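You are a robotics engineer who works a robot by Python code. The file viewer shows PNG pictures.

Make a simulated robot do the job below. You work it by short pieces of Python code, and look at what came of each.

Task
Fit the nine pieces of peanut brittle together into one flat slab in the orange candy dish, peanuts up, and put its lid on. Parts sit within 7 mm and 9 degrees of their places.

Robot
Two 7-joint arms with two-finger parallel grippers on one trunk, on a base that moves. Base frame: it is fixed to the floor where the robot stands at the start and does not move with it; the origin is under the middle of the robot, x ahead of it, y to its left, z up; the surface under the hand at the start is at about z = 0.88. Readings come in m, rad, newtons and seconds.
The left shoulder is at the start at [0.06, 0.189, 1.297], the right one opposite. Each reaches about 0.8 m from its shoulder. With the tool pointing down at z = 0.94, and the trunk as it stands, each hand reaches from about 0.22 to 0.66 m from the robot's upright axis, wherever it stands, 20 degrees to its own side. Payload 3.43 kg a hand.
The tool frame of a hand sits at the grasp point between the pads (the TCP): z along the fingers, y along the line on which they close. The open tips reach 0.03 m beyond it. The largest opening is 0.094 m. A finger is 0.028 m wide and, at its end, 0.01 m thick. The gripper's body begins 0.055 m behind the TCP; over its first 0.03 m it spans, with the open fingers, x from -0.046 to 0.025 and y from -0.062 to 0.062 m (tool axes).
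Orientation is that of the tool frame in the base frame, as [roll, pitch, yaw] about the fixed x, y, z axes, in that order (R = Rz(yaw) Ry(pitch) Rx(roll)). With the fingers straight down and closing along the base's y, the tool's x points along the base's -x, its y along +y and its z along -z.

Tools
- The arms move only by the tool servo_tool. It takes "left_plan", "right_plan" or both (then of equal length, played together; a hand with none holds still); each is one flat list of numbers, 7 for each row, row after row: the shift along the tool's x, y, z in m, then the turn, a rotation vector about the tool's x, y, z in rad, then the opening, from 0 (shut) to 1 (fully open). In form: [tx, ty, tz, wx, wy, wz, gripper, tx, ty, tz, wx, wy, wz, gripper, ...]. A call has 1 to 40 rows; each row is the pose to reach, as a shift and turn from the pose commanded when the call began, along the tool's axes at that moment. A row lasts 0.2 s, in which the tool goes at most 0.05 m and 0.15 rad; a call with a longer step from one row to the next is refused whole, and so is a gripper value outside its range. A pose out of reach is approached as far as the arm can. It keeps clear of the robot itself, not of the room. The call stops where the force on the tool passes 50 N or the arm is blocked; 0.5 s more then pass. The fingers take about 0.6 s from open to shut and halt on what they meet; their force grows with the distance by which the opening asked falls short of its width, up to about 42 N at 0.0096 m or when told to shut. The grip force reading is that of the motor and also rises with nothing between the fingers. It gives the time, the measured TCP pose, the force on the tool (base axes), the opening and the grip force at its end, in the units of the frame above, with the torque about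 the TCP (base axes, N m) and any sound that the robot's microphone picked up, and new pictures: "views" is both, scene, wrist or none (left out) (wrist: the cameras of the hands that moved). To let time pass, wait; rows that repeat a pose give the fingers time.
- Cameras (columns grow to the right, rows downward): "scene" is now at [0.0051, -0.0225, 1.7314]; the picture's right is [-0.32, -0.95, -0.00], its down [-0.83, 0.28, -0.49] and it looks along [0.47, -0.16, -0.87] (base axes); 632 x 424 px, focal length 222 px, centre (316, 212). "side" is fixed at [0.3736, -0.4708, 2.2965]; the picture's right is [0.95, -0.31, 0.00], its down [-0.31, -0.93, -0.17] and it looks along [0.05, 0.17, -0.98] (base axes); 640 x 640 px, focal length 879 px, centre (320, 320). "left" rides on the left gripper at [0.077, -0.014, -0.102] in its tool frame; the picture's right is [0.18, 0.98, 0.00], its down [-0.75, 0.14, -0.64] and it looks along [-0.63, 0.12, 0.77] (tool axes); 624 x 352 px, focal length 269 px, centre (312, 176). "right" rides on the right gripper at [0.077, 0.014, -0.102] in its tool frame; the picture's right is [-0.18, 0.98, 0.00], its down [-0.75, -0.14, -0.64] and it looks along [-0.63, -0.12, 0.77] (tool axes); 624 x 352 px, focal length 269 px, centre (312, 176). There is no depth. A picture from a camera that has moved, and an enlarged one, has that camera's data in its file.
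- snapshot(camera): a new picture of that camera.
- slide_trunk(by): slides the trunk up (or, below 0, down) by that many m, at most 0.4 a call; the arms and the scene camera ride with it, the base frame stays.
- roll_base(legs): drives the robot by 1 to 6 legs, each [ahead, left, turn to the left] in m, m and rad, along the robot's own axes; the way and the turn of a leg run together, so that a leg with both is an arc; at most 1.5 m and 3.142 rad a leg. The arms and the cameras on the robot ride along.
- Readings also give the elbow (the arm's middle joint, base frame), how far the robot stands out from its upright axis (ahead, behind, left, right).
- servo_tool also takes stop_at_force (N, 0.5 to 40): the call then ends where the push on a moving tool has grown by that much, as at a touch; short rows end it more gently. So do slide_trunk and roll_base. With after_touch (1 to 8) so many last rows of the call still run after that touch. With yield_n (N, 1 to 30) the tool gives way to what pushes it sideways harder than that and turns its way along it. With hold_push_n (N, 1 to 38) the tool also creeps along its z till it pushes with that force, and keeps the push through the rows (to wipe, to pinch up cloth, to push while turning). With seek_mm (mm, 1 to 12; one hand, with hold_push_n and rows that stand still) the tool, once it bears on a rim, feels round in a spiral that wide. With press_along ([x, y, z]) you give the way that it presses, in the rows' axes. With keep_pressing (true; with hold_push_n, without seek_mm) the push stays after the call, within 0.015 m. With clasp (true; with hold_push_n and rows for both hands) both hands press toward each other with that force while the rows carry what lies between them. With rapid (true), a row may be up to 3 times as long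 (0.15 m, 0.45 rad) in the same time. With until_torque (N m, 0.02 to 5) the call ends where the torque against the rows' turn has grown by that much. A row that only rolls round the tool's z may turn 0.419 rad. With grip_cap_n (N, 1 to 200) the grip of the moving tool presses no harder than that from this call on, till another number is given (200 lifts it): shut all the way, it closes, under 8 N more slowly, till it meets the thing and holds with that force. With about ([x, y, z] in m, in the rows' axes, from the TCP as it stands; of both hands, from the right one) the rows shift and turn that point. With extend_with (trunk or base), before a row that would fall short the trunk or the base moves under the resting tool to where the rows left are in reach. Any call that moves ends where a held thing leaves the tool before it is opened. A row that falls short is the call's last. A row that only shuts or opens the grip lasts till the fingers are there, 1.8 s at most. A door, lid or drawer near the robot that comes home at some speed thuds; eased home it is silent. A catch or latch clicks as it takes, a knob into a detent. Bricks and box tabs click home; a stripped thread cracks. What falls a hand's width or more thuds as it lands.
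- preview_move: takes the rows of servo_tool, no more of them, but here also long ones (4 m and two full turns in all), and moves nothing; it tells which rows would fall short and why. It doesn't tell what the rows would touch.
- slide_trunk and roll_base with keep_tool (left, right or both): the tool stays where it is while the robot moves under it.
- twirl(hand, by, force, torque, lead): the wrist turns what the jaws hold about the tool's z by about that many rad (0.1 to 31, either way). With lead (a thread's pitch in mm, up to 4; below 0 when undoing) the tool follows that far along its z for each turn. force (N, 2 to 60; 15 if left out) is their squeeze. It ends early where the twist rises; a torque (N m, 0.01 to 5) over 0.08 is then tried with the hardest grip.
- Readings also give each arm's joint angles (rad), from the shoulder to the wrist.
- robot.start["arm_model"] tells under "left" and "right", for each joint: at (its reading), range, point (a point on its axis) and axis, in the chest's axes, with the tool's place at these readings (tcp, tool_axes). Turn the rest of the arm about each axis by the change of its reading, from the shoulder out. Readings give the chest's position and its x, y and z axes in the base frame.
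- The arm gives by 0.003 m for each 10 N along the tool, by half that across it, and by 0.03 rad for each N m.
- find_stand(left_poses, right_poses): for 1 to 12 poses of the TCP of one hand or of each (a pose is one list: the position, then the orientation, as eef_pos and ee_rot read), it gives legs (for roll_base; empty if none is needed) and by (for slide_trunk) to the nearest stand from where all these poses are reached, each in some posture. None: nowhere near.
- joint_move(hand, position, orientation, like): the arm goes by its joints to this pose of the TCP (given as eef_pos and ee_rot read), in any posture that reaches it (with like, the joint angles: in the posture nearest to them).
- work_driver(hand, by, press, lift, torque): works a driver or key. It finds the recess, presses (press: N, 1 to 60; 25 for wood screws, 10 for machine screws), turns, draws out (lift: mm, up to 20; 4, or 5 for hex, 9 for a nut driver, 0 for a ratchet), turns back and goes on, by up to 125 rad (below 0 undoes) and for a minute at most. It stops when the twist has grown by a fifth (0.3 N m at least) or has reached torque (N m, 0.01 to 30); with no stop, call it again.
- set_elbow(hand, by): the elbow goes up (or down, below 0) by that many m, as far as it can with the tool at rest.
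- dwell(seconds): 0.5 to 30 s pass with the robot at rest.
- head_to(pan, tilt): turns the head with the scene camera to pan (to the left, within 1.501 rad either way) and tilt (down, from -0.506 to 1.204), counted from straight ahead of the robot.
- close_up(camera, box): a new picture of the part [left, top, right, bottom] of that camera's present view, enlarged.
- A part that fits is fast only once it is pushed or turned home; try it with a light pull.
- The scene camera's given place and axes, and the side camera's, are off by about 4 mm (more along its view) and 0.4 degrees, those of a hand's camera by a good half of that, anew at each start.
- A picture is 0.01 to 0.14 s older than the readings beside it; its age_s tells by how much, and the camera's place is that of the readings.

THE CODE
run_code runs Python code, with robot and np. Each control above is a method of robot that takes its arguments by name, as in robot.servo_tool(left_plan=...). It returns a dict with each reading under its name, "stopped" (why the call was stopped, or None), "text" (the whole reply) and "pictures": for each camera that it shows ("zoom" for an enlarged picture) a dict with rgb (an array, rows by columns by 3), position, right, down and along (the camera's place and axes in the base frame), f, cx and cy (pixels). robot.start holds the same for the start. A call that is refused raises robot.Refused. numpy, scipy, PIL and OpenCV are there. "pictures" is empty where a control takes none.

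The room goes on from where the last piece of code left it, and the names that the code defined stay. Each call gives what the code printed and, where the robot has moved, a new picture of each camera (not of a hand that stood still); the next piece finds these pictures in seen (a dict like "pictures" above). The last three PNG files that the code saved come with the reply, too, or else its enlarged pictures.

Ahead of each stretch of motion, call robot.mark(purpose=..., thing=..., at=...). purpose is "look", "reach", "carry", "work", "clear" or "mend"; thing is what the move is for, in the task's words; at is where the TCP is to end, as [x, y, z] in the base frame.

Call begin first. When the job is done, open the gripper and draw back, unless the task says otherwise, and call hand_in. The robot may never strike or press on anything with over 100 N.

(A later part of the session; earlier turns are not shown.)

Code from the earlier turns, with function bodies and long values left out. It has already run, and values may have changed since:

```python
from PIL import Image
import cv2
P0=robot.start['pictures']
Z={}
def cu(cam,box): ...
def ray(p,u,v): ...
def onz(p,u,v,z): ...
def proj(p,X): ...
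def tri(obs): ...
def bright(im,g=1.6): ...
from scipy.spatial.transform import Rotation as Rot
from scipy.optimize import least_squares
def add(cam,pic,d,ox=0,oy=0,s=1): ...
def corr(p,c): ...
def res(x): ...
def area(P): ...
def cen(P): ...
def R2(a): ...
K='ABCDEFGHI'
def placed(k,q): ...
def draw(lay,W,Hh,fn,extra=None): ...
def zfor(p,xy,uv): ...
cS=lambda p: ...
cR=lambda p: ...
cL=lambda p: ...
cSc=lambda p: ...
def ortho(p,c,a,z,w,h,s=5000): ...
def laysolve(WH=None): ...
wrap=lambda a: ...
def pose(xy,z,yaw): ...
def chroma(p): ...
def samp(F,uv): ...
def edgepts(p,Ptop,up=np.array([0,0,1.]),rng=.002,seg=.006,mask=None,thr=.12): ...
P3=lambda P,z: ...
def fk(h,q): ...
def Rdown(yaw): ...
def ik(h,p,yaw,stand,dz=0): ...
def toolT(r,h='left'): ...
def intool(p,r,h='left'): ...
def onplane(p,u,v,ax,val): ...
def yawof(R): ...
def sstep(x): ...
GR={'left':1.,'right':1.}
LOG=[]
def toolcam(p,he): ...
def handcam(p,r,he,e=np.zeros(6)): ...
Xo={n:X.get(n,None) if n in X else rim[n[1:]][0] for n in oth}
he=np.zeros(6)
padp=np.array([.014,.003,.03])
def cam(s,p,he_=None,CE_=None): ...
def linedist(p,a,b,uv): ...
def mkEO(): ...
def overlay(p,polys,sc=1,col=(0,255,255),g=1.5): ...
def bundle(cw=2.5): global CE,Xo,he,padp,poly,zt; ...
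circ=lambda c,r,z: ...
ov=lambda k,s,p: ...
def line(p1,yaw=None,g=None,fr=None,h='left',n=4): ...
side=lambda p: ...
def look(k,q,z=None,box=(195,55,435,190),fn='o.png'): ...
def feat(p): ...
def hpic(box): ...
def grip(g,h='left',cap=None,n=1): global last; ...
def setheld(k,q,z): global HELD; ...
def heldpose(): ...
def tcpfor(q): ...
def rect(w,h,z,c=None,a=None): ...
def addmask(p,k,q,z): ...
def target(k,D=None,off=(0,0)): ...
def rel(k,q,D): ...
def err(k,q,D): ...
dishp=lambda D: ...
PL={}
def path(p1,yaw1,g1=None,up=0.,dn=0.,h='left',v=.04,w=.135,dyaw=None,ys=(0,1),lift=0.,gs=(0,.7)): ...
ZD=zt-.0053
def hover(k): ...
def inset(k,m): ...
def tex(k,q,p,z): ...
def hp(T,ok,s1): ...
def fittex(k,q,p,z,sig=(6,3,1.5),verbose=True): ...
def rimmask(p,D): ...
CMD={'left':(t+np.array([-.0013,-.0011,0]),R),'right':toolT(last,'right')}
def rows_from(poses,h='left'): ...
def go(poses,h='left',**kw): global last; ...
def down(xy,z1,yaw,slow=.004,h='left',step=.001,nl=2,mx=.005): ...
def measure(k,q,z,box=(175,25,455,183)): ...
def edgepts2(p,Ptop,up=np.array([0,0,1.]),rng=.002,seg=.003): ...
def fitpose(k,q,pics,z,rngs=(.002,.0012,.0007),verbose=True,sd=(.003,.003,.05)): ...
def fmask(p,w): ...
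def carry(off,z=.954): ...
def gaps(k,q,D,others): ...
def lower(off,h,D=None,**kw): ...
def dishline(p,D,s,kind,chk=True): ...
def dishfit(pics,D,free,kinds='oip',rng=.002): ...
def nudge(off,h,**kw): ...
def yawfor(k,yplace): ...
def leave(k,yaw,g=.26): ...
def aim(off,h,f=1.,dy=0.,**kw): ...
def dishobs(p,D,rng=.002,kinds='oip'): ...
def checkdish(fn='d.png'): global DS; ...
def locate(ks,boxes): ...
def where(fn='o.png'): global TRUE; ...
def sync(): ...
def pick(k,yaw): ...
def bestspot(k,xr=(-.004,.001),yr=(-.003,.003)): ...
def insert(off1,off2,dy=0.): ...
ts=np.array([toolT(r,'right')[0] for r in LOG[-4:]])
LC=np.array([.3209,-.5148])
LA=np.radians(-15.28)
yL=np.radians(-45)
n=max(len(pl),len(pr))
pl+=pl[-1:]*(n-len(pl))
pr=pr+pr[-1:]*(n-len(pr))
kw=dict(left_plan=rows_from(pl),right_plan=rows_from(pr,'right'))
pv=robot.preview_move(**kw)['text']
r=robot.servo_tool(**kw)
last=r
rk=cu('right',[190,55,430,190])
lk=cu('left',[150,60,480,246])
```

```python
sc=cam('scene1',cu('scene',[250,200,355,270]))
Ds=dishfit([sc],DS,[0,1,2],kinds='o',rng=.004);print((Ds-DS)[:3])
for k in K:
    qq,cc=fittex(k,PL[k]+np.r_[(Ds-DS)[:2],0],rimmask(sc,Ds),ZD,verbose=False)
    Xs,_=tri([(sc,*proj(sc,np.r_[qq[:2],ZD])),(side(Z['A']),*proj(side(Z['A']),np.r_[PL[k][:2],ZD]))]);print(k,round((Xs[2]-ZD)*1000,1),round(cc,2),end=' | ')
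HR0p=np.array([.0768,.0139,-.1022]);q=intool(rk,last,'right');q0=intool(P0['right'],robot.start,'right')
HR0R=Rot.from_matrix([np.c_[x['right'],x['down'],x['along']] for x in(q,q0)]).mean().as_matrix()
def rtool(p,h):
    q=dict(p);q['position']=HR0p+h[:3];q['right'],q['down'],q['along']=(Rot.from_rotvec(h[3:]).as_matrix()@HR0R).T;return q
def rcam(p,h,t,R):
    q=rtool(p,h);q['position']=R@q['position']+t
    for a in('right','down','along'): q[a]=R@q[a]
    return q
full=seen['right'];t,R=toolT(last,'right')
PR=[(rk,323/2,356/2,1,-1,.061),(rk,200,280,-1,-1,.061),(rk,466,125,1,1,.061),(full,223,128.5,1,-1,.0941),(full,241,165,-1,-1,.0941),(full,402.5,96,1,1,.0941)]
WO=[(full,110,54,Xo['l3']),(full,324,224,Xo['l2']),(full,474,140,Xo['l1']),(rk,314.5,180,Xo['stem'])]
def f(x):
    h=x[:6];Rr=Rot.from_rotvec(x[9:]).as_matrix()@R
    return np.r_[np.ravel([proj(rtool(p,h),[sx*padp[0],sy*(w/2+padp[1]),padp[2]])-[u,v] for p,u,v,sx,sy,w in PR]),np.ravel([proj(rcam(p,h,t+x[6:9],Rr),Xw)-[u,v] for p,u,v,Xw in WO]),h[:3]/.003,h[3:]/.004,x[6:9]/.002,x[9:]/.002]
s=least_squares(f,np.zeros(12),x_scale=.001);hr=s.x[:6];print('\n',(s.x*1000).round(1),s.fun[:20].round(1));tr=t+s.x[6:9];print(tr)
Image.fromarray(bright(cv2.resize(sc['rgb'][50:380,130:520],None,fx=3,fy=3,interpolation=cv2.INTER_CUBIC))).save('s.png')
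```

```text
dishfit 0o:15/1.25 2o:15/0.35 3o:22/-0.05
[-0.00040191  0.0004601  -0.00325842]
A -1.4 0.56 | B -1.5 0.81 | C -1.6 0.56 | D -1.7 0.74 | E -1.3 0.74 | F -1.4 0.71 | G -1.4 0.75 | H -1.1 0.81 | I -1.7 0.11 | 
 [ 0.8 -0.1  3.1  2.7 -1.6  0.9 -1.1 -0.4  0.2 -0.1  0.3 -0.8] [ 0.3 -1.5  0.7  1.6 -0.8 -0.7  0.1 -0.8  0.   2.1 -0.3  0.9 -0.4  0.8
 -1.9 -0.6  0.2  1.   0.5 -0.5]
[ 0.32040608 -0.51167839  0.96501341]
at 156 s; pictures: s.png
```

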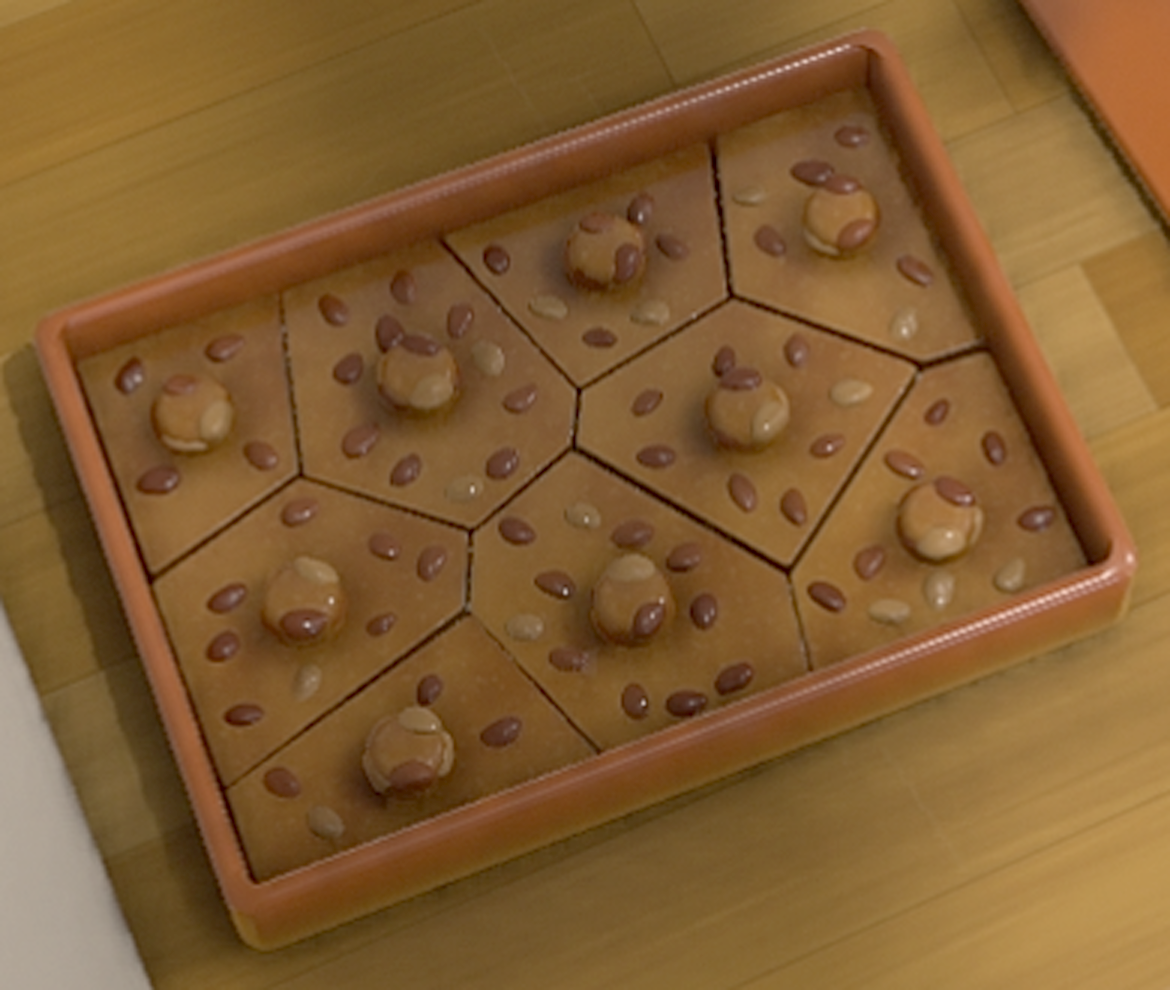

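```python
CMD['right']=(tr,CMD['right'][1])
go(down(LC,.9215,yL,h='right',slow=.002,step=.002,mx=.005),h='right',stop_at_force=4)
t,R=toolT(last,'right');p=rcam(cu('right',[0,0,624,352]),hr,t,R)
lidp=lambda c,a,z:rect(.2116,.1513,z,c,a)
Image.fromarray(overlay(p,[lidp(LC,LA,.8864),circ(LC,.0187,.903),circ(LC,.003,.9169)],2)).save('o.png')
```

```text
t 158.5 n 10 stop  pos [ 0.3217 -0.5157  0.921 ] err [ 0.8 -0.9 -0.5] roterr [0.004 0.    0.002] F [-0.3, -0.2, -0.3] M [0.0, 0.01, 0.03] w 0.061 0.1 []
at 159 s; pictures: scene, right, side, o.png
```

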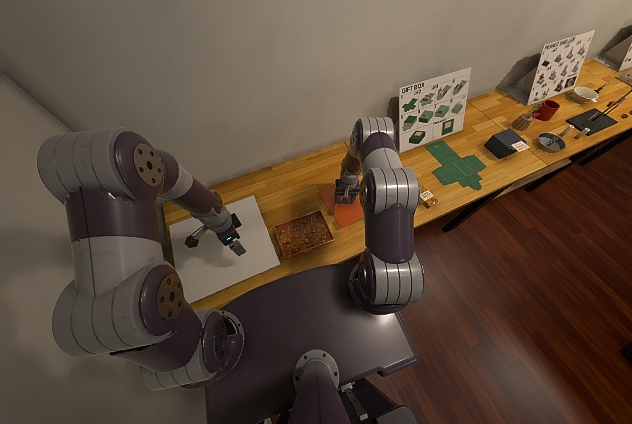

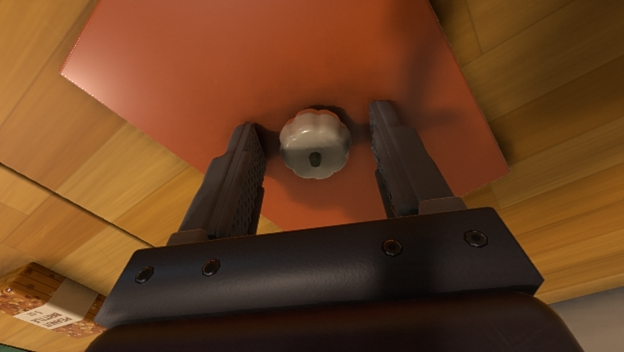

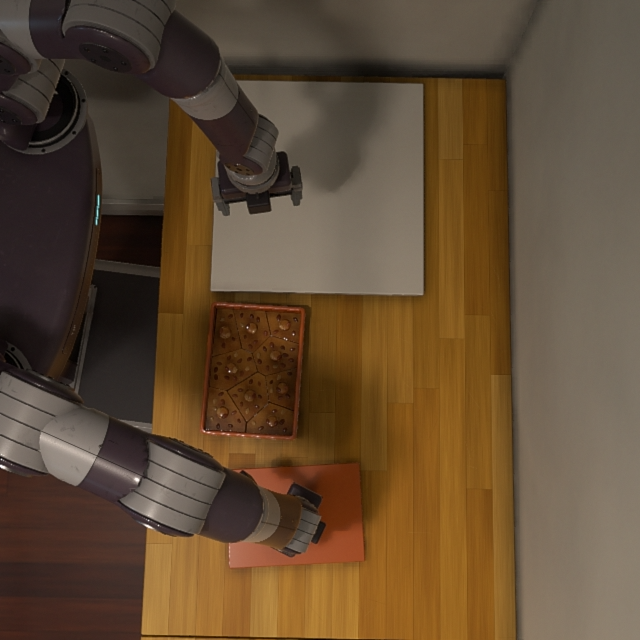

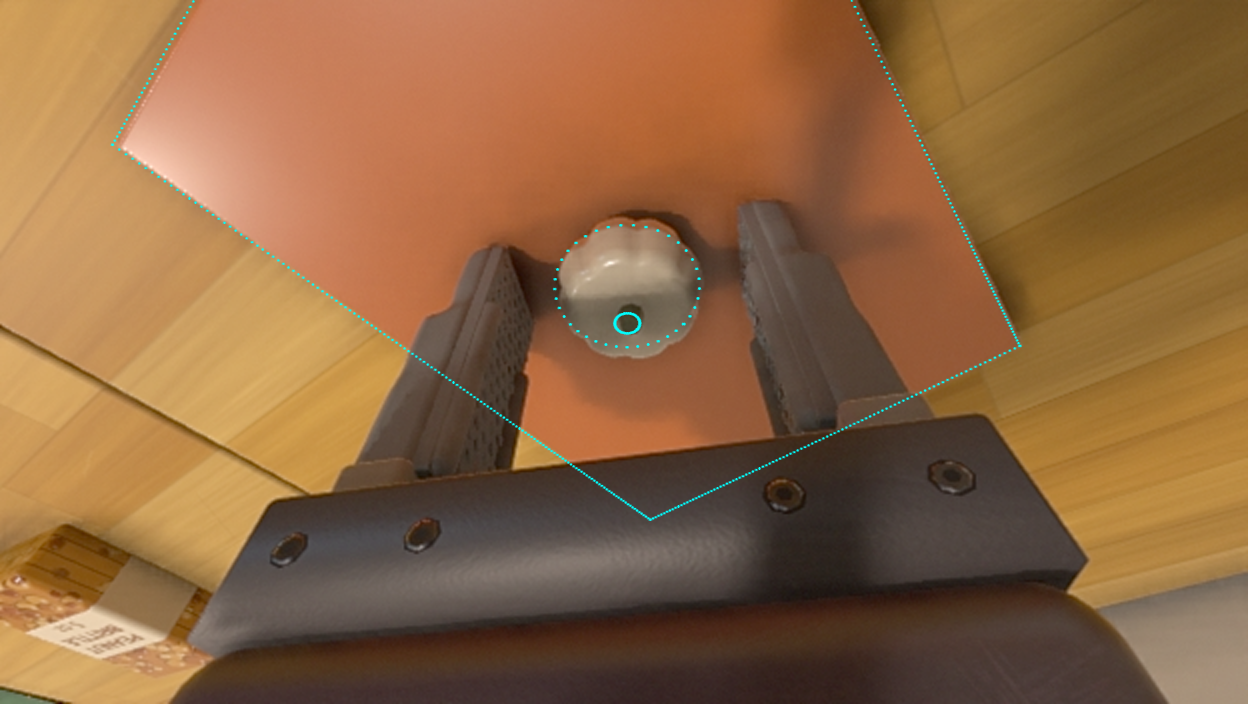

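```python
grip(0,'right',cap=35)
assert .028<last['right_width']<.042
yP=yL+(DS[2]-LA)
ps=path([*DS[:2],.964],yP,up=.025,dn=.02,lift=.045,h='right',v=.03,w=.12,ys=(0,.97))
pv=robot.preview_move(right_plan=rows_from(ps,'right'))['text'];print(pv);assert 'every row' in pv
robot.mark(purpose='carry',thing='lid of the candy dish',at=[*map(float,DS[:2]),.949])
go(ps,h='right')
t,R=toolT(last,'right');zl=.8864+.0425
p=rcam(cu('right',[0,0,624,352]),hr,t,R);lk=handcam(cu('left',[200,115,400,228]),last,he)
Image.fromarray(np.vstack([overlay(p,[lidp(t[:2],DS[2],t[2]-.0351)],2),overlay(lk,[lidp(DS[:2],DS[2],zl),rect(.212,.152,.906,DS[:2],DS[2])],2,g=1.8)])).save('o.png')
sd=side(cu('side',[175,290,335,450]));Image.fromarray(overlay(sd,[lidp(DS[:2],DS[2],zl)],2)).save('s.png')
```

```text
grip t 159.7 None [0.322, -0.5143, 0.9218] F [0.1, 0.8, 1.6] w 0.037 32.3
every row is in reach
t 164.0 n 19 stop  pos [ 0.3285 -0.2787  0.9643] err [ 0.1 -0.1  0.3] roterr [-0.001  0.004  0.001] F [0.0, 0.0, -4.1] M [0.06, -0.02, 0.0] w 0.0369 32.7 []
at 164 s; pictures: scene, right, side, o.png, s.png
```

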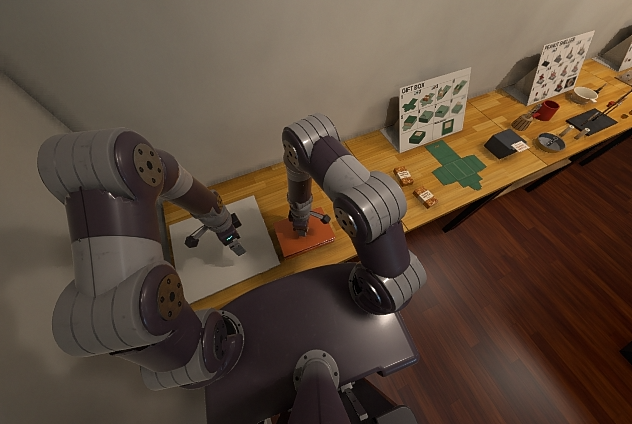

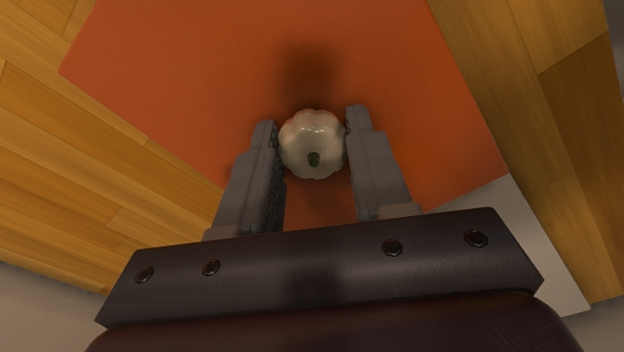

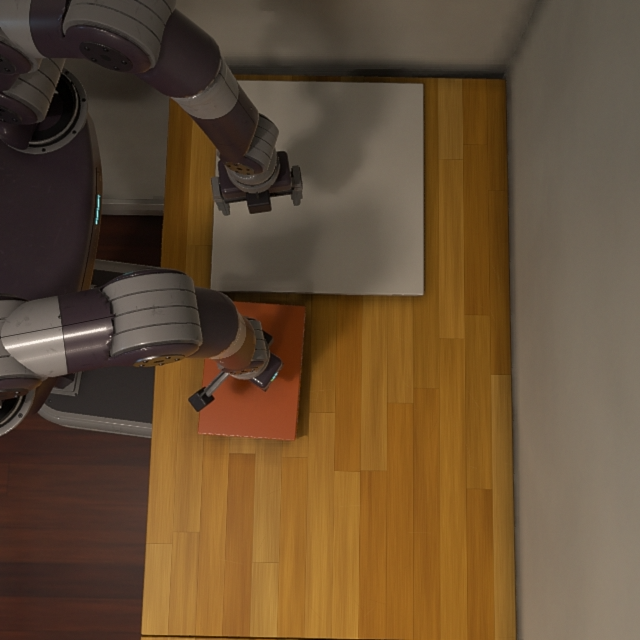

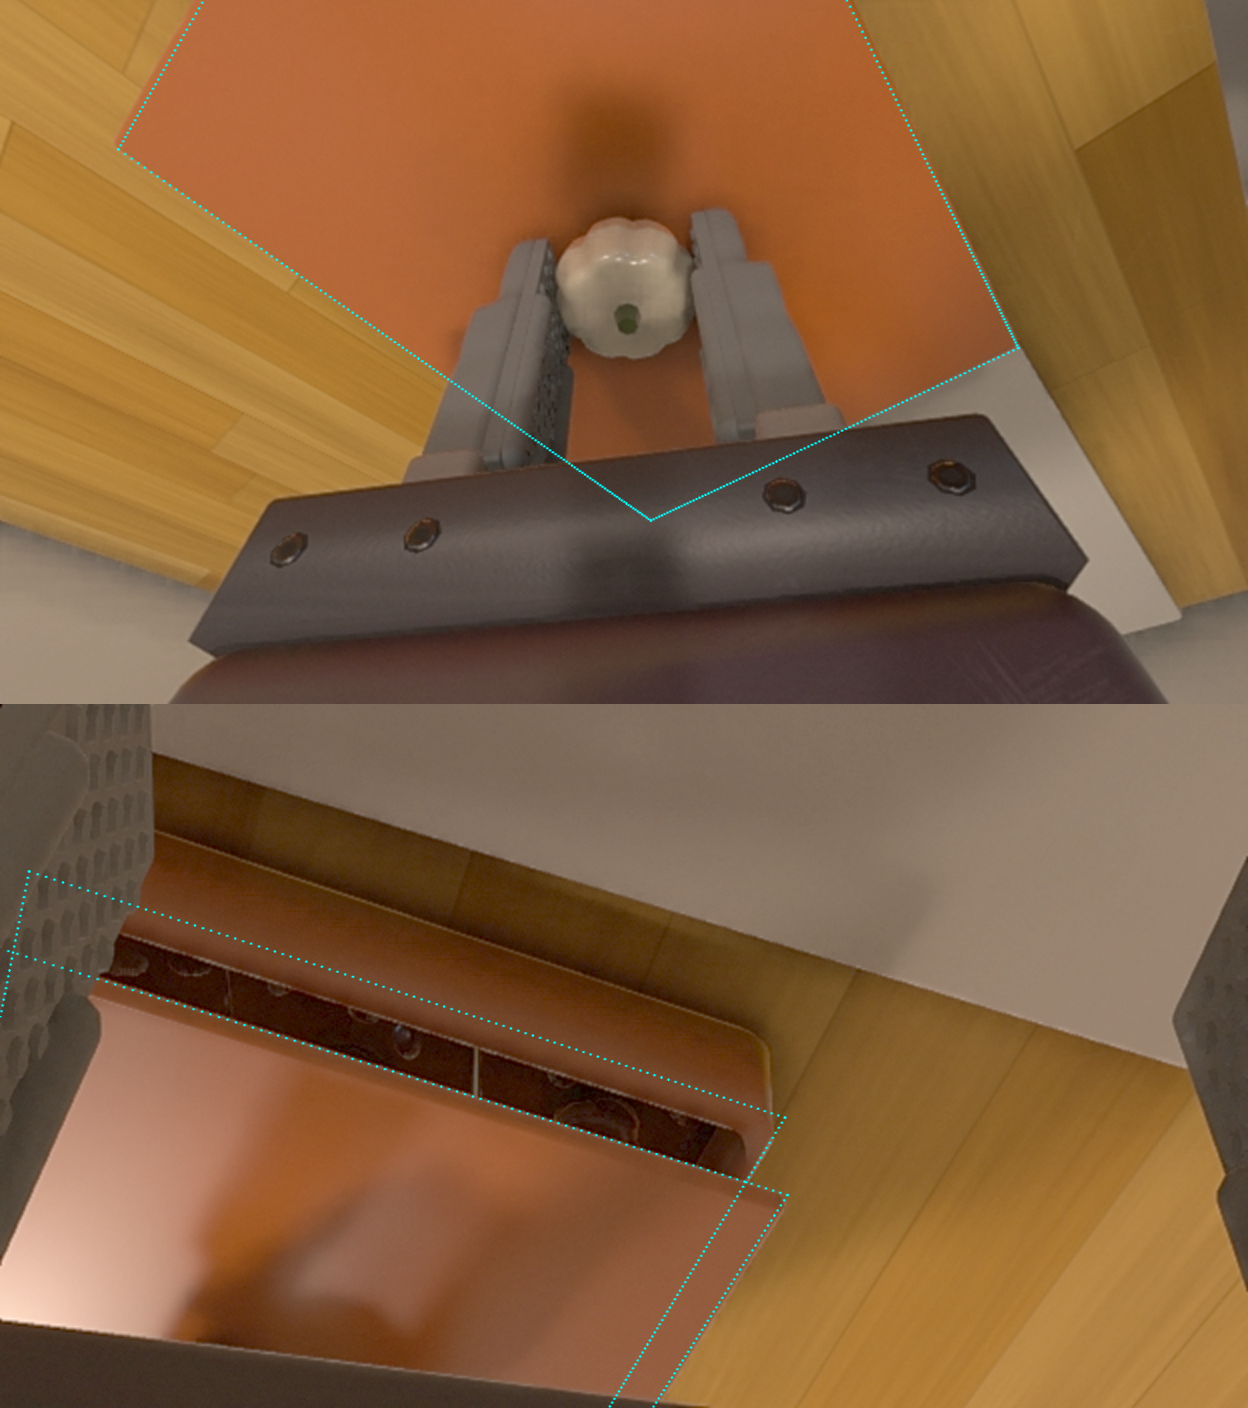

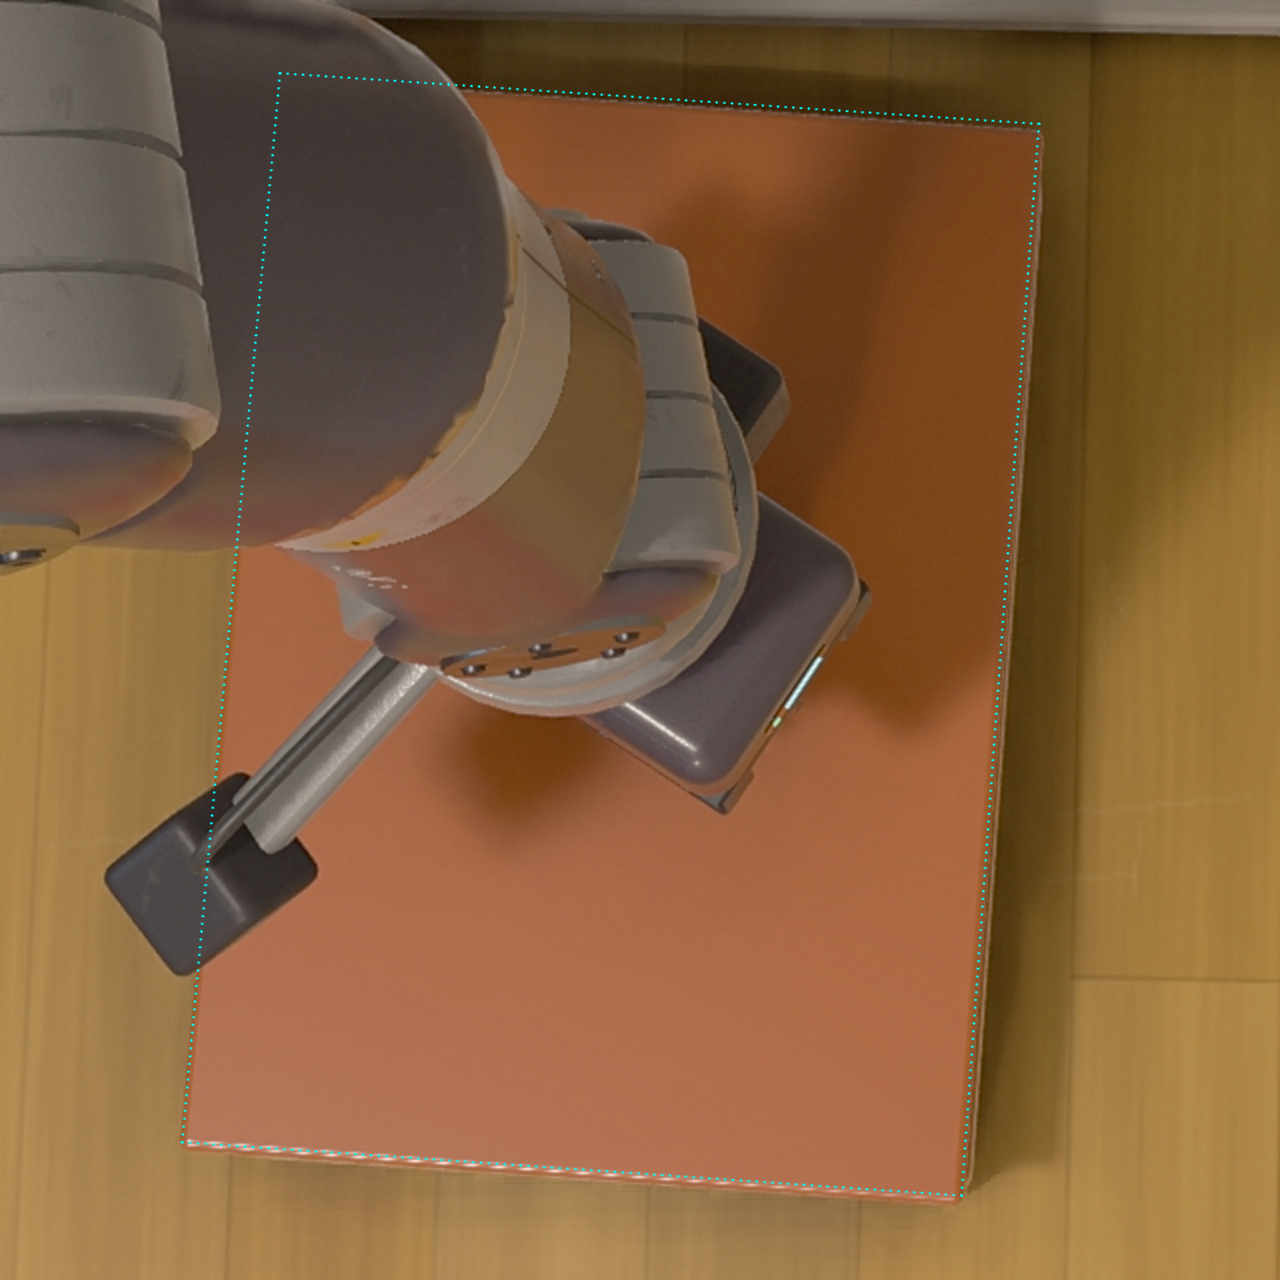

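```python
c,Rc=CMD['right'];xy=c[:2]+R2(DS[2])@[.0012,.0004]
r=go(down(xy,.942,yawof(Rc),h='right',slow=.010,step=.001,mx=.004),h='right',stop_at_force=6)
t,R=toolT(last,'right');zl=t[2]-.0351;print(zl)
lk=handcam(cu('left',[200,115,400,228]),last,he);sc=cam('scene1',cu('scene',[250,200,355,270]))
Image.fromarray(np.vstack([overlay(lk,[],2,g=1.8),overlay(sc,[],2)[:,:1248]])).save('o.png')
sd=side(cu('side',[175,290,335,450]));Image.fromarray(overlay(sd,[lidp(DS[:2],DS[2],zl)],2)).save('s.png')
```

```text
t 166.8 n 14 stop stopped in row 11 (right hand): the force on the tool changed by as mu pos [ 0.3299 -0.2771  0.9481] err [1.4 0.2 0. ] roterr [-0.     0.005 -0.001] F [0.9, -0.1, -6.0] M [0.03, -0.01, 0.03] w 0.0369 32.4 []
0.913
at 167 s; pictures: scene, right, side, o.png, s.png
```

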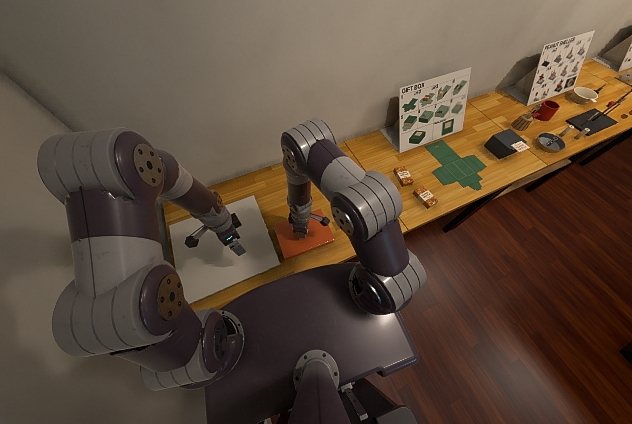

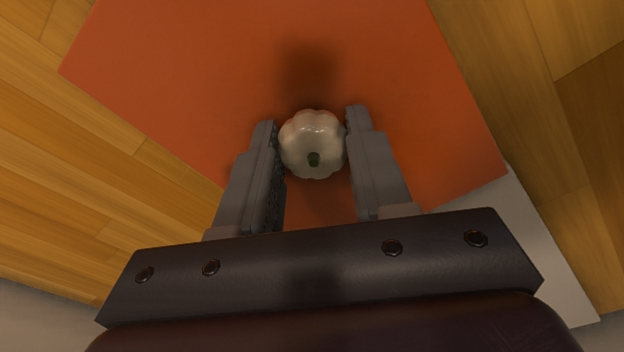

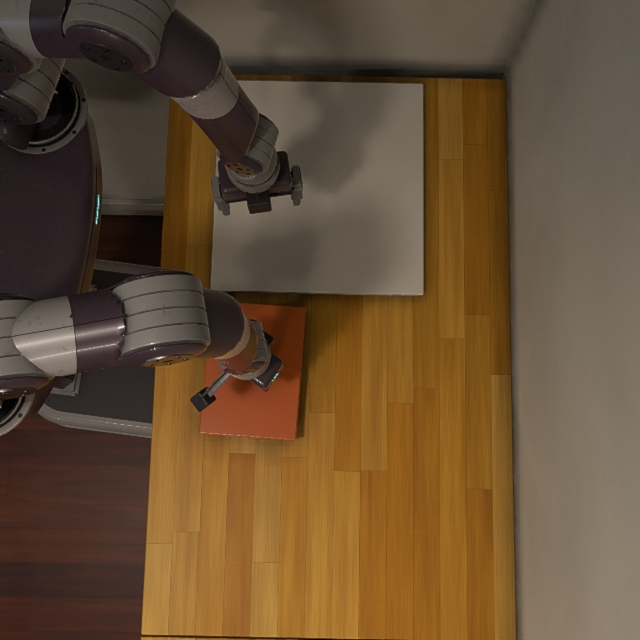

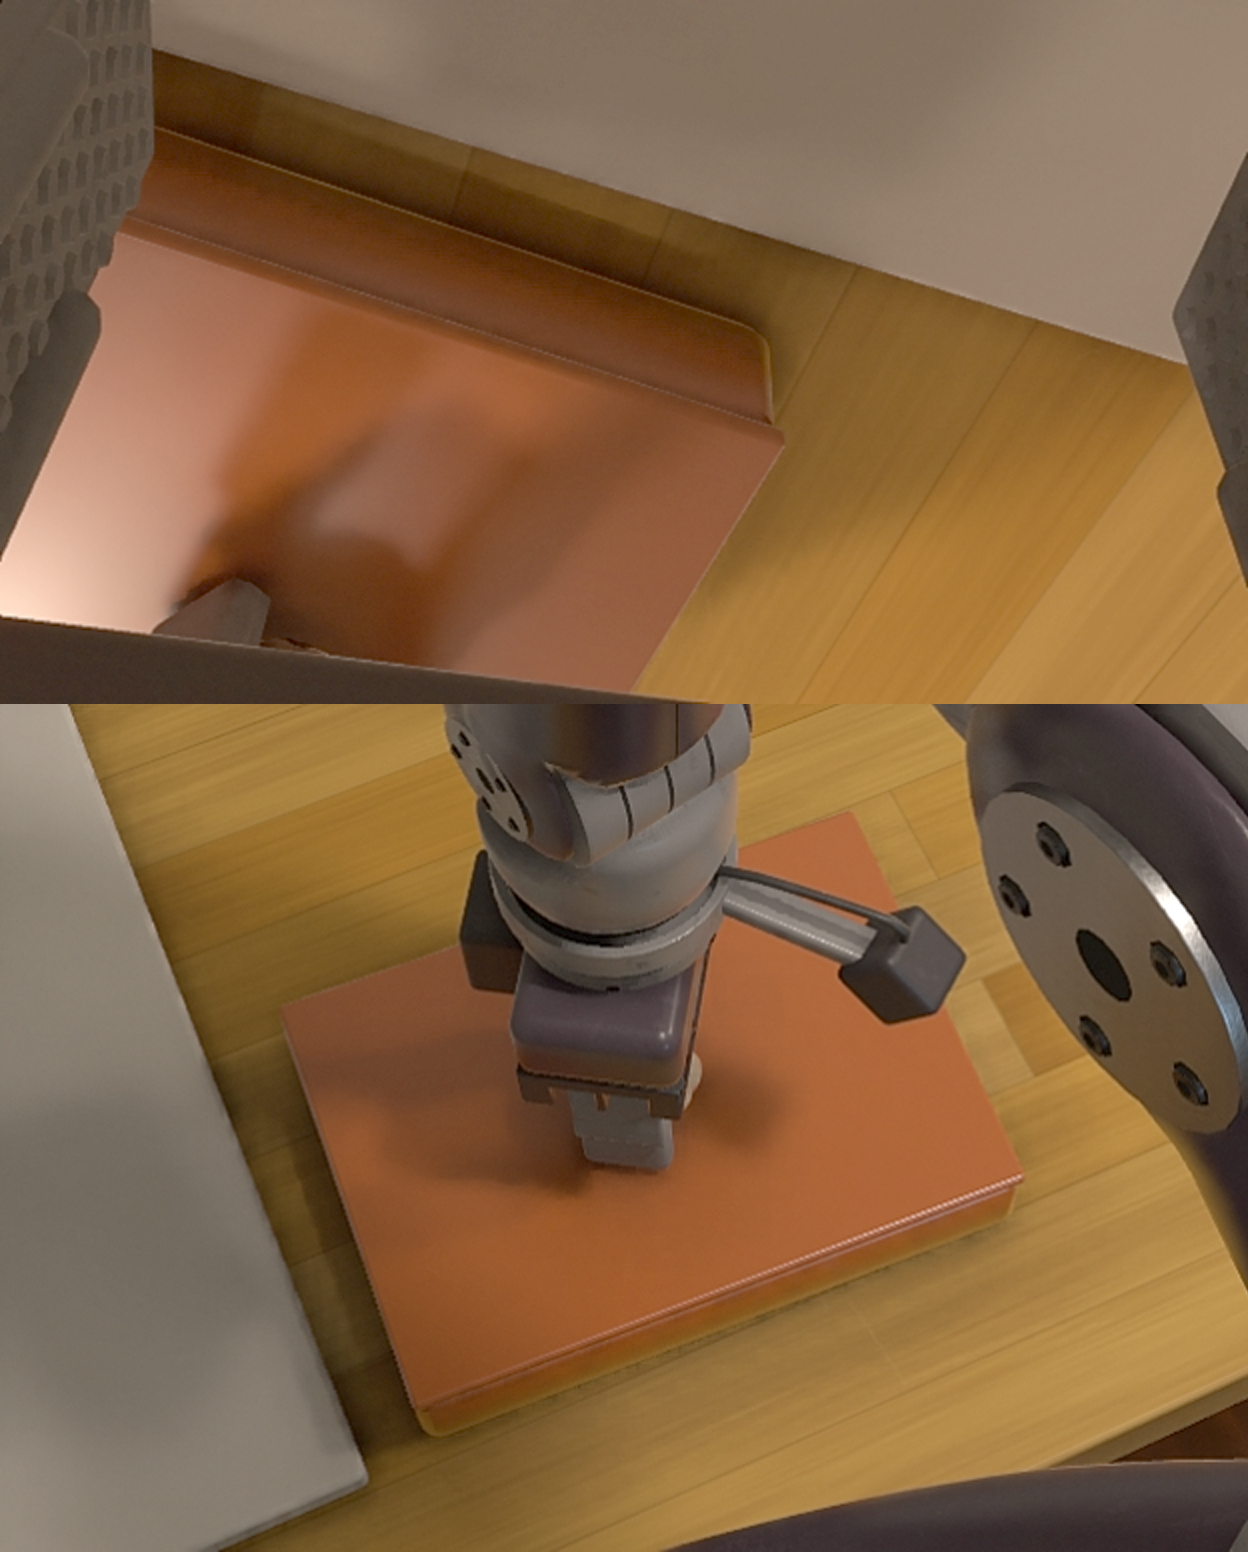

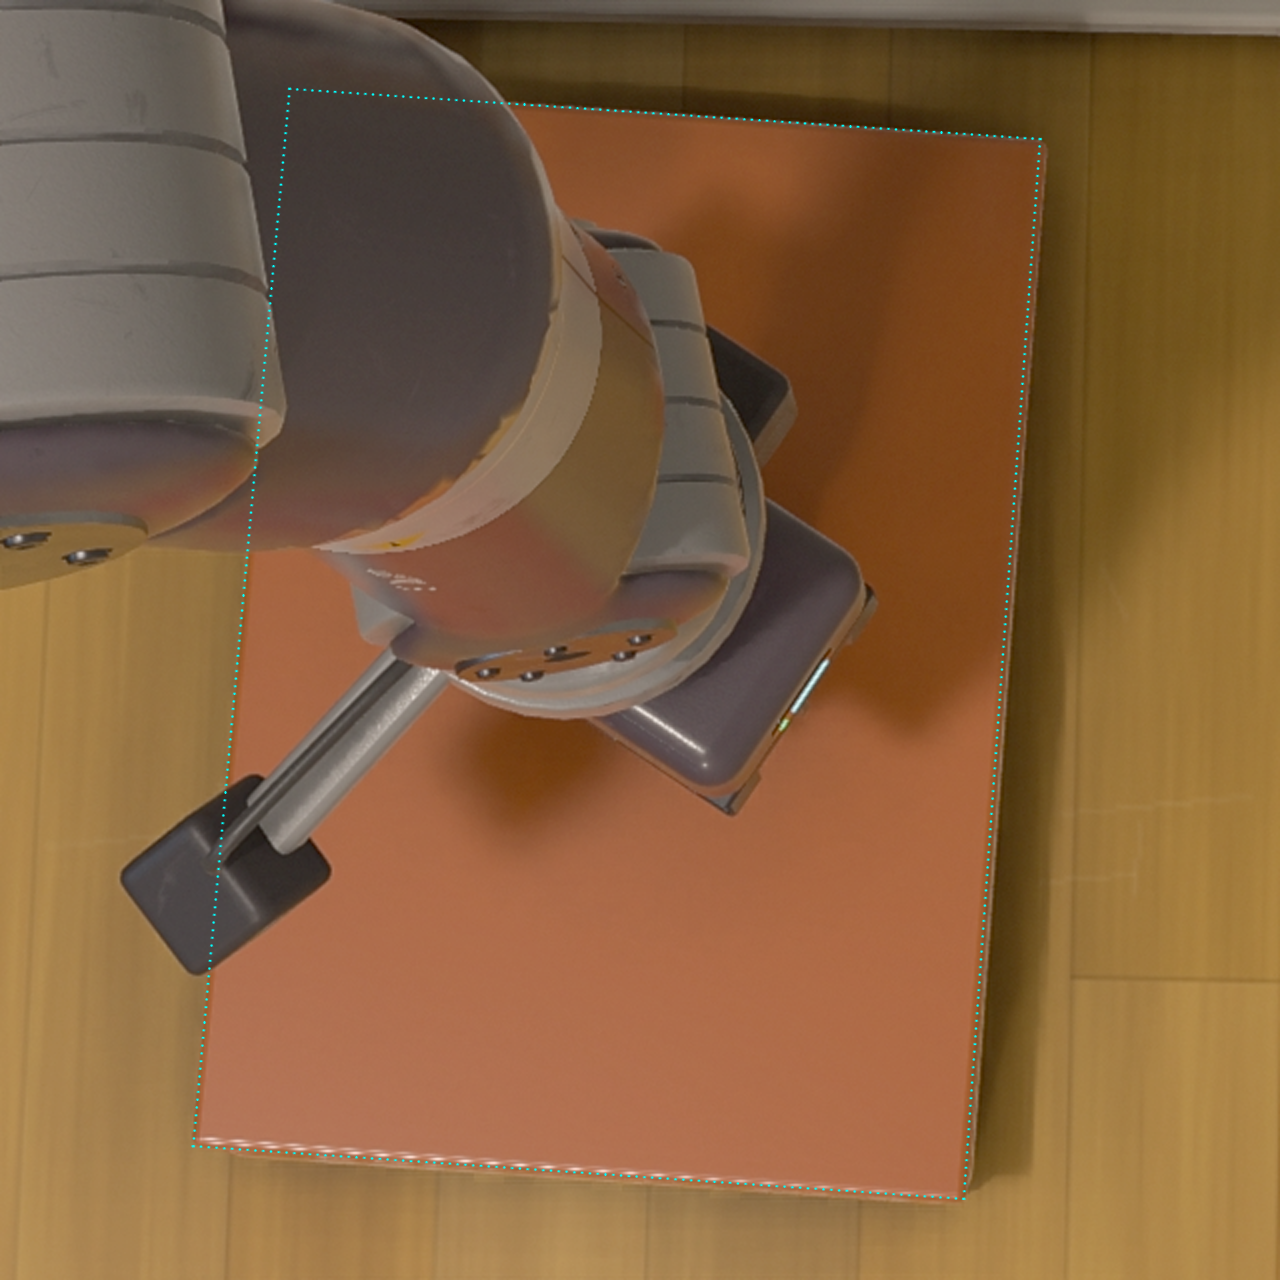

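```python
robot.mark(purpose='work',thing='lid of the candy dish',at=[*map(float,DS[:2]),.947])
r=robot.servo_tool(right_plan=[0,0,0,0,0,0,0]*5,hold_push_n=14);last=r;LOG.append(r);print(r['text'])
lk2=handcam(cu('left',[200,115,400,228]),last,he);sc=cam('scene1',cu('scene',[250,200,355,270]))
Image.fromarray(np.vstack([overlay(lk2,[],2,g=1.8),overlay(sc,[],2)[:,:1248]])).save('o.png')
```

```text
clock: 167.9
left_eef_pos: [0.4207, -0.0582, 1.0685]
left_ee_rot: [3.14, 0.0, 1.397]
left_contact_force: [0.1, 0.2, 0.4]
left_mean force: [0.01, 0.0, 0.23]
left_moment: [-0.01, 0.01, 0.01]
left_width: 0.0937
left_finger_force: 0.0
left_joint angles: [-0.145, 0.307, 0.569, 1.99, -0.007, 0.272, -1.143]
left_elbow: [0.3306, 0.002, 1.5235]
right_eef_pos: [0.3297, -0.2773, 0.948]
right_ee_rot: [3.141, -0.004, -2.479]
right_contact_force: [-2.4, -0.2, 9.4]
right_mean force: [-0.4, 0.19, 6.4]
right_moment: [-0.12, -0.06, -0.02]
right_width: 0.0369
right_finger_force: 32.7
right_joint angles: [-0.309, 0.723, 0.625, 1.703, -0.023, 0.093, -0.782]
right_elbow: [0.2677, -0.2683, 1.4192]
right joints allow a turn about the tool's z of: [6.283, -5.061]
trunk travel left (down, up): [-0.871, 0.119]
robot x, y, heading: [0.0325, -0.0354, -0.447]
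stands out: [0.426, 0.258, 0.264, 0.271]
chest position: [0.0352, -0.0347, 1.2981]
chest axes: [[0.9004, -0.4351, -0.0008], [0.4351, 0.9004, -0.0004], [0.0009, 0.0, 1.0]]
head pan, tilt: [-0.323, 1.056]
at 168 s; pictures: scene, side, o.png
```

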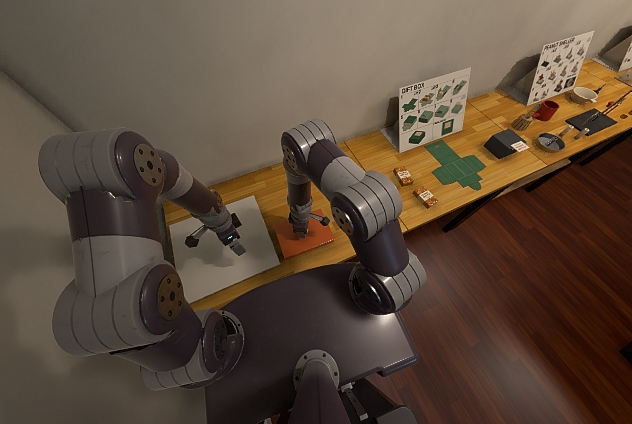

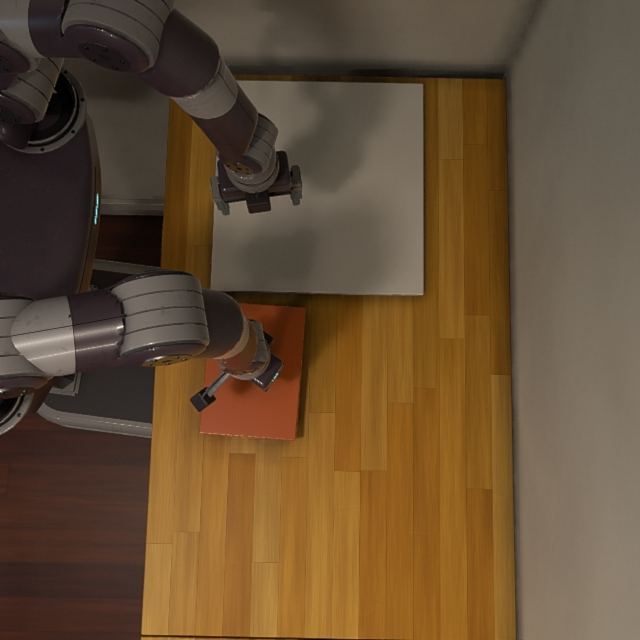

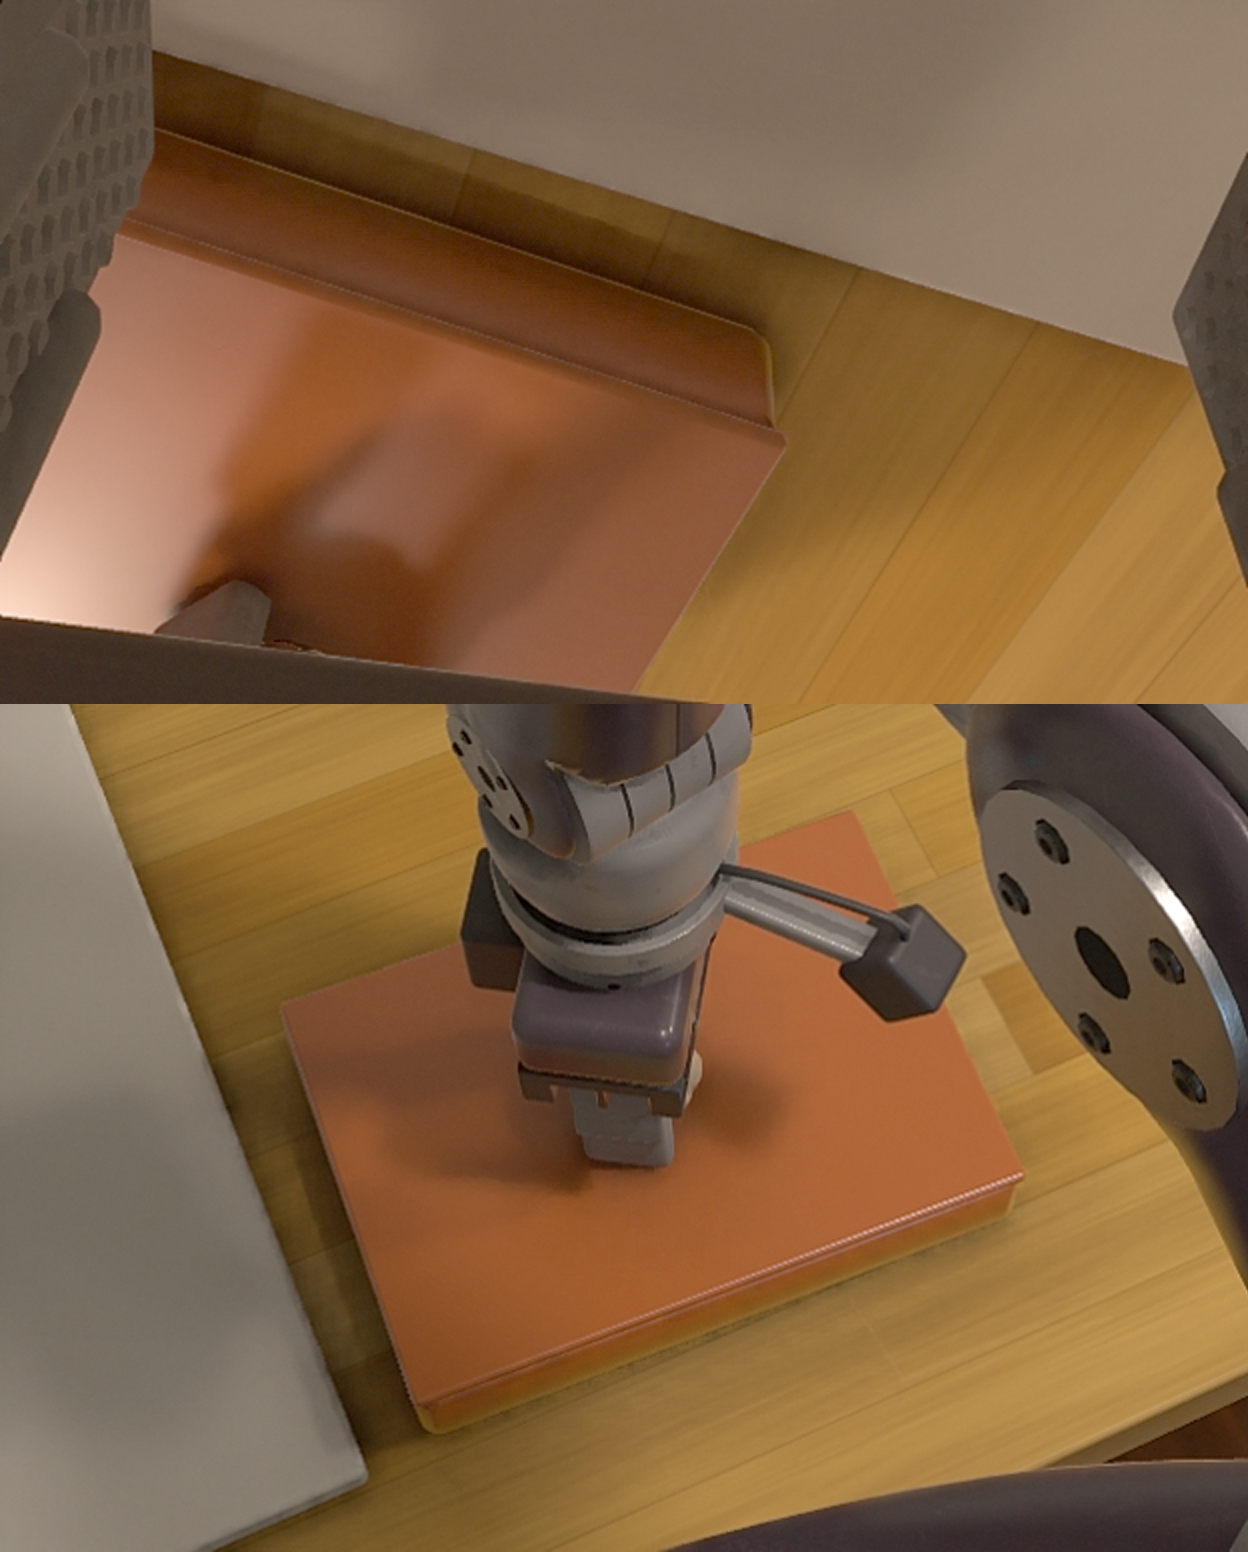

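```python
robot.mark(purpose='clear',thing='lid of the candy dish',at=[.29,-.46,1.07])
grip(.6,'right')
CMD['right']=toolT(last,'right')
ps=path([.29,-.46,1.07],np.radians(5),1.,up=.06,lift=.03,h='right',gs=(.1,.8))
go(ps,h='right')
sd=side(cu('side',[175,290,335,450]));sc=cam('scene1',cu('scene',[250,200,355,270]));lk=handcam(cu('left',[200,115,400,228]),last,he)
Image.fromarray(overlay(sd,[lidp(DS[:2],DS[2],.914)],2)).save('s.png')
Image.fromarray(np.vstack([overlay(lk,[rect(.212,.152,.906,DS[:2],DS[2]),lidp(DS[:2],DS[2],.914)],2,g=1.8),overlay(sc,[],2)[:,:1248]])).save('o.png')
print(last['text'])
```

```text
grip t 169.7 None [0.3292, -0.276, 0.9471] F [-0.6, -0.8, 0.6] w 0.0569 0.1
t 172.5 n 12 stop  pos [ 0.2885 -0.4624  1.0675] err [-1.5 -2.4 -2.5] roterr [ 0.003 -0.001  0.002] F [0.2, -0.6, -0.1] M [0.02, 0.02, 0.02] w 0.0936 0.0 []
clock: 172.5
left_eef_pos: [0.4205, -0.059, 1.0688]
left_ee_rot: [3.14, -0.002, 1.397]
left_contact_force: [-0.6, 1.1, 0.1]
left_moment: [0.01, -0.01, 0.01]
left_width: 0.0937
left_finger_force: 0.0
left_joint angles: [-0.145, 0.304, 0.569, 1.993, -0.007, 0.271, -1.143]
left_elbow: [0.3303, 0.0026, 1.5262]
right_eef_pos: [0.2885, -0.4624, 1.0675]
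right_ee_rot: [3.139, 0.001, -3.052]
right_contact_force: [0.2, -0.6, -0.1]
right_moment: [0.02, 0.02, 0.02]
right_width: 0.0936
right_finger_force: 0.0
right_joint angles: [0.237, 0.471, 0.473, 1.78, 0.002, 0.417, -0.78]
right_elbow: [0.1778, -0.3712, 1.5071]
right joints allow a turn about the tool's z of: [3.665, -2.094]
trunk travel left (down, up): [-0.871, 0.119]
robot x, y, heading: [0.0325, -0.0354, -0.447]
stands out: [0.463, 0.258, 0.263, 0.335]
chest position: [0.0356, -0.0359, 1.3002]
chest axes: [[0.9004, -0.4351, -0.0016], [0.4351, 0.9004, 0.0004], [0.0013, -0.0011, 1.0]]
head pan, tilt: [-0.323, 1.056]
at 173 s; pictures: scene, right, side, s.png, o.png
```

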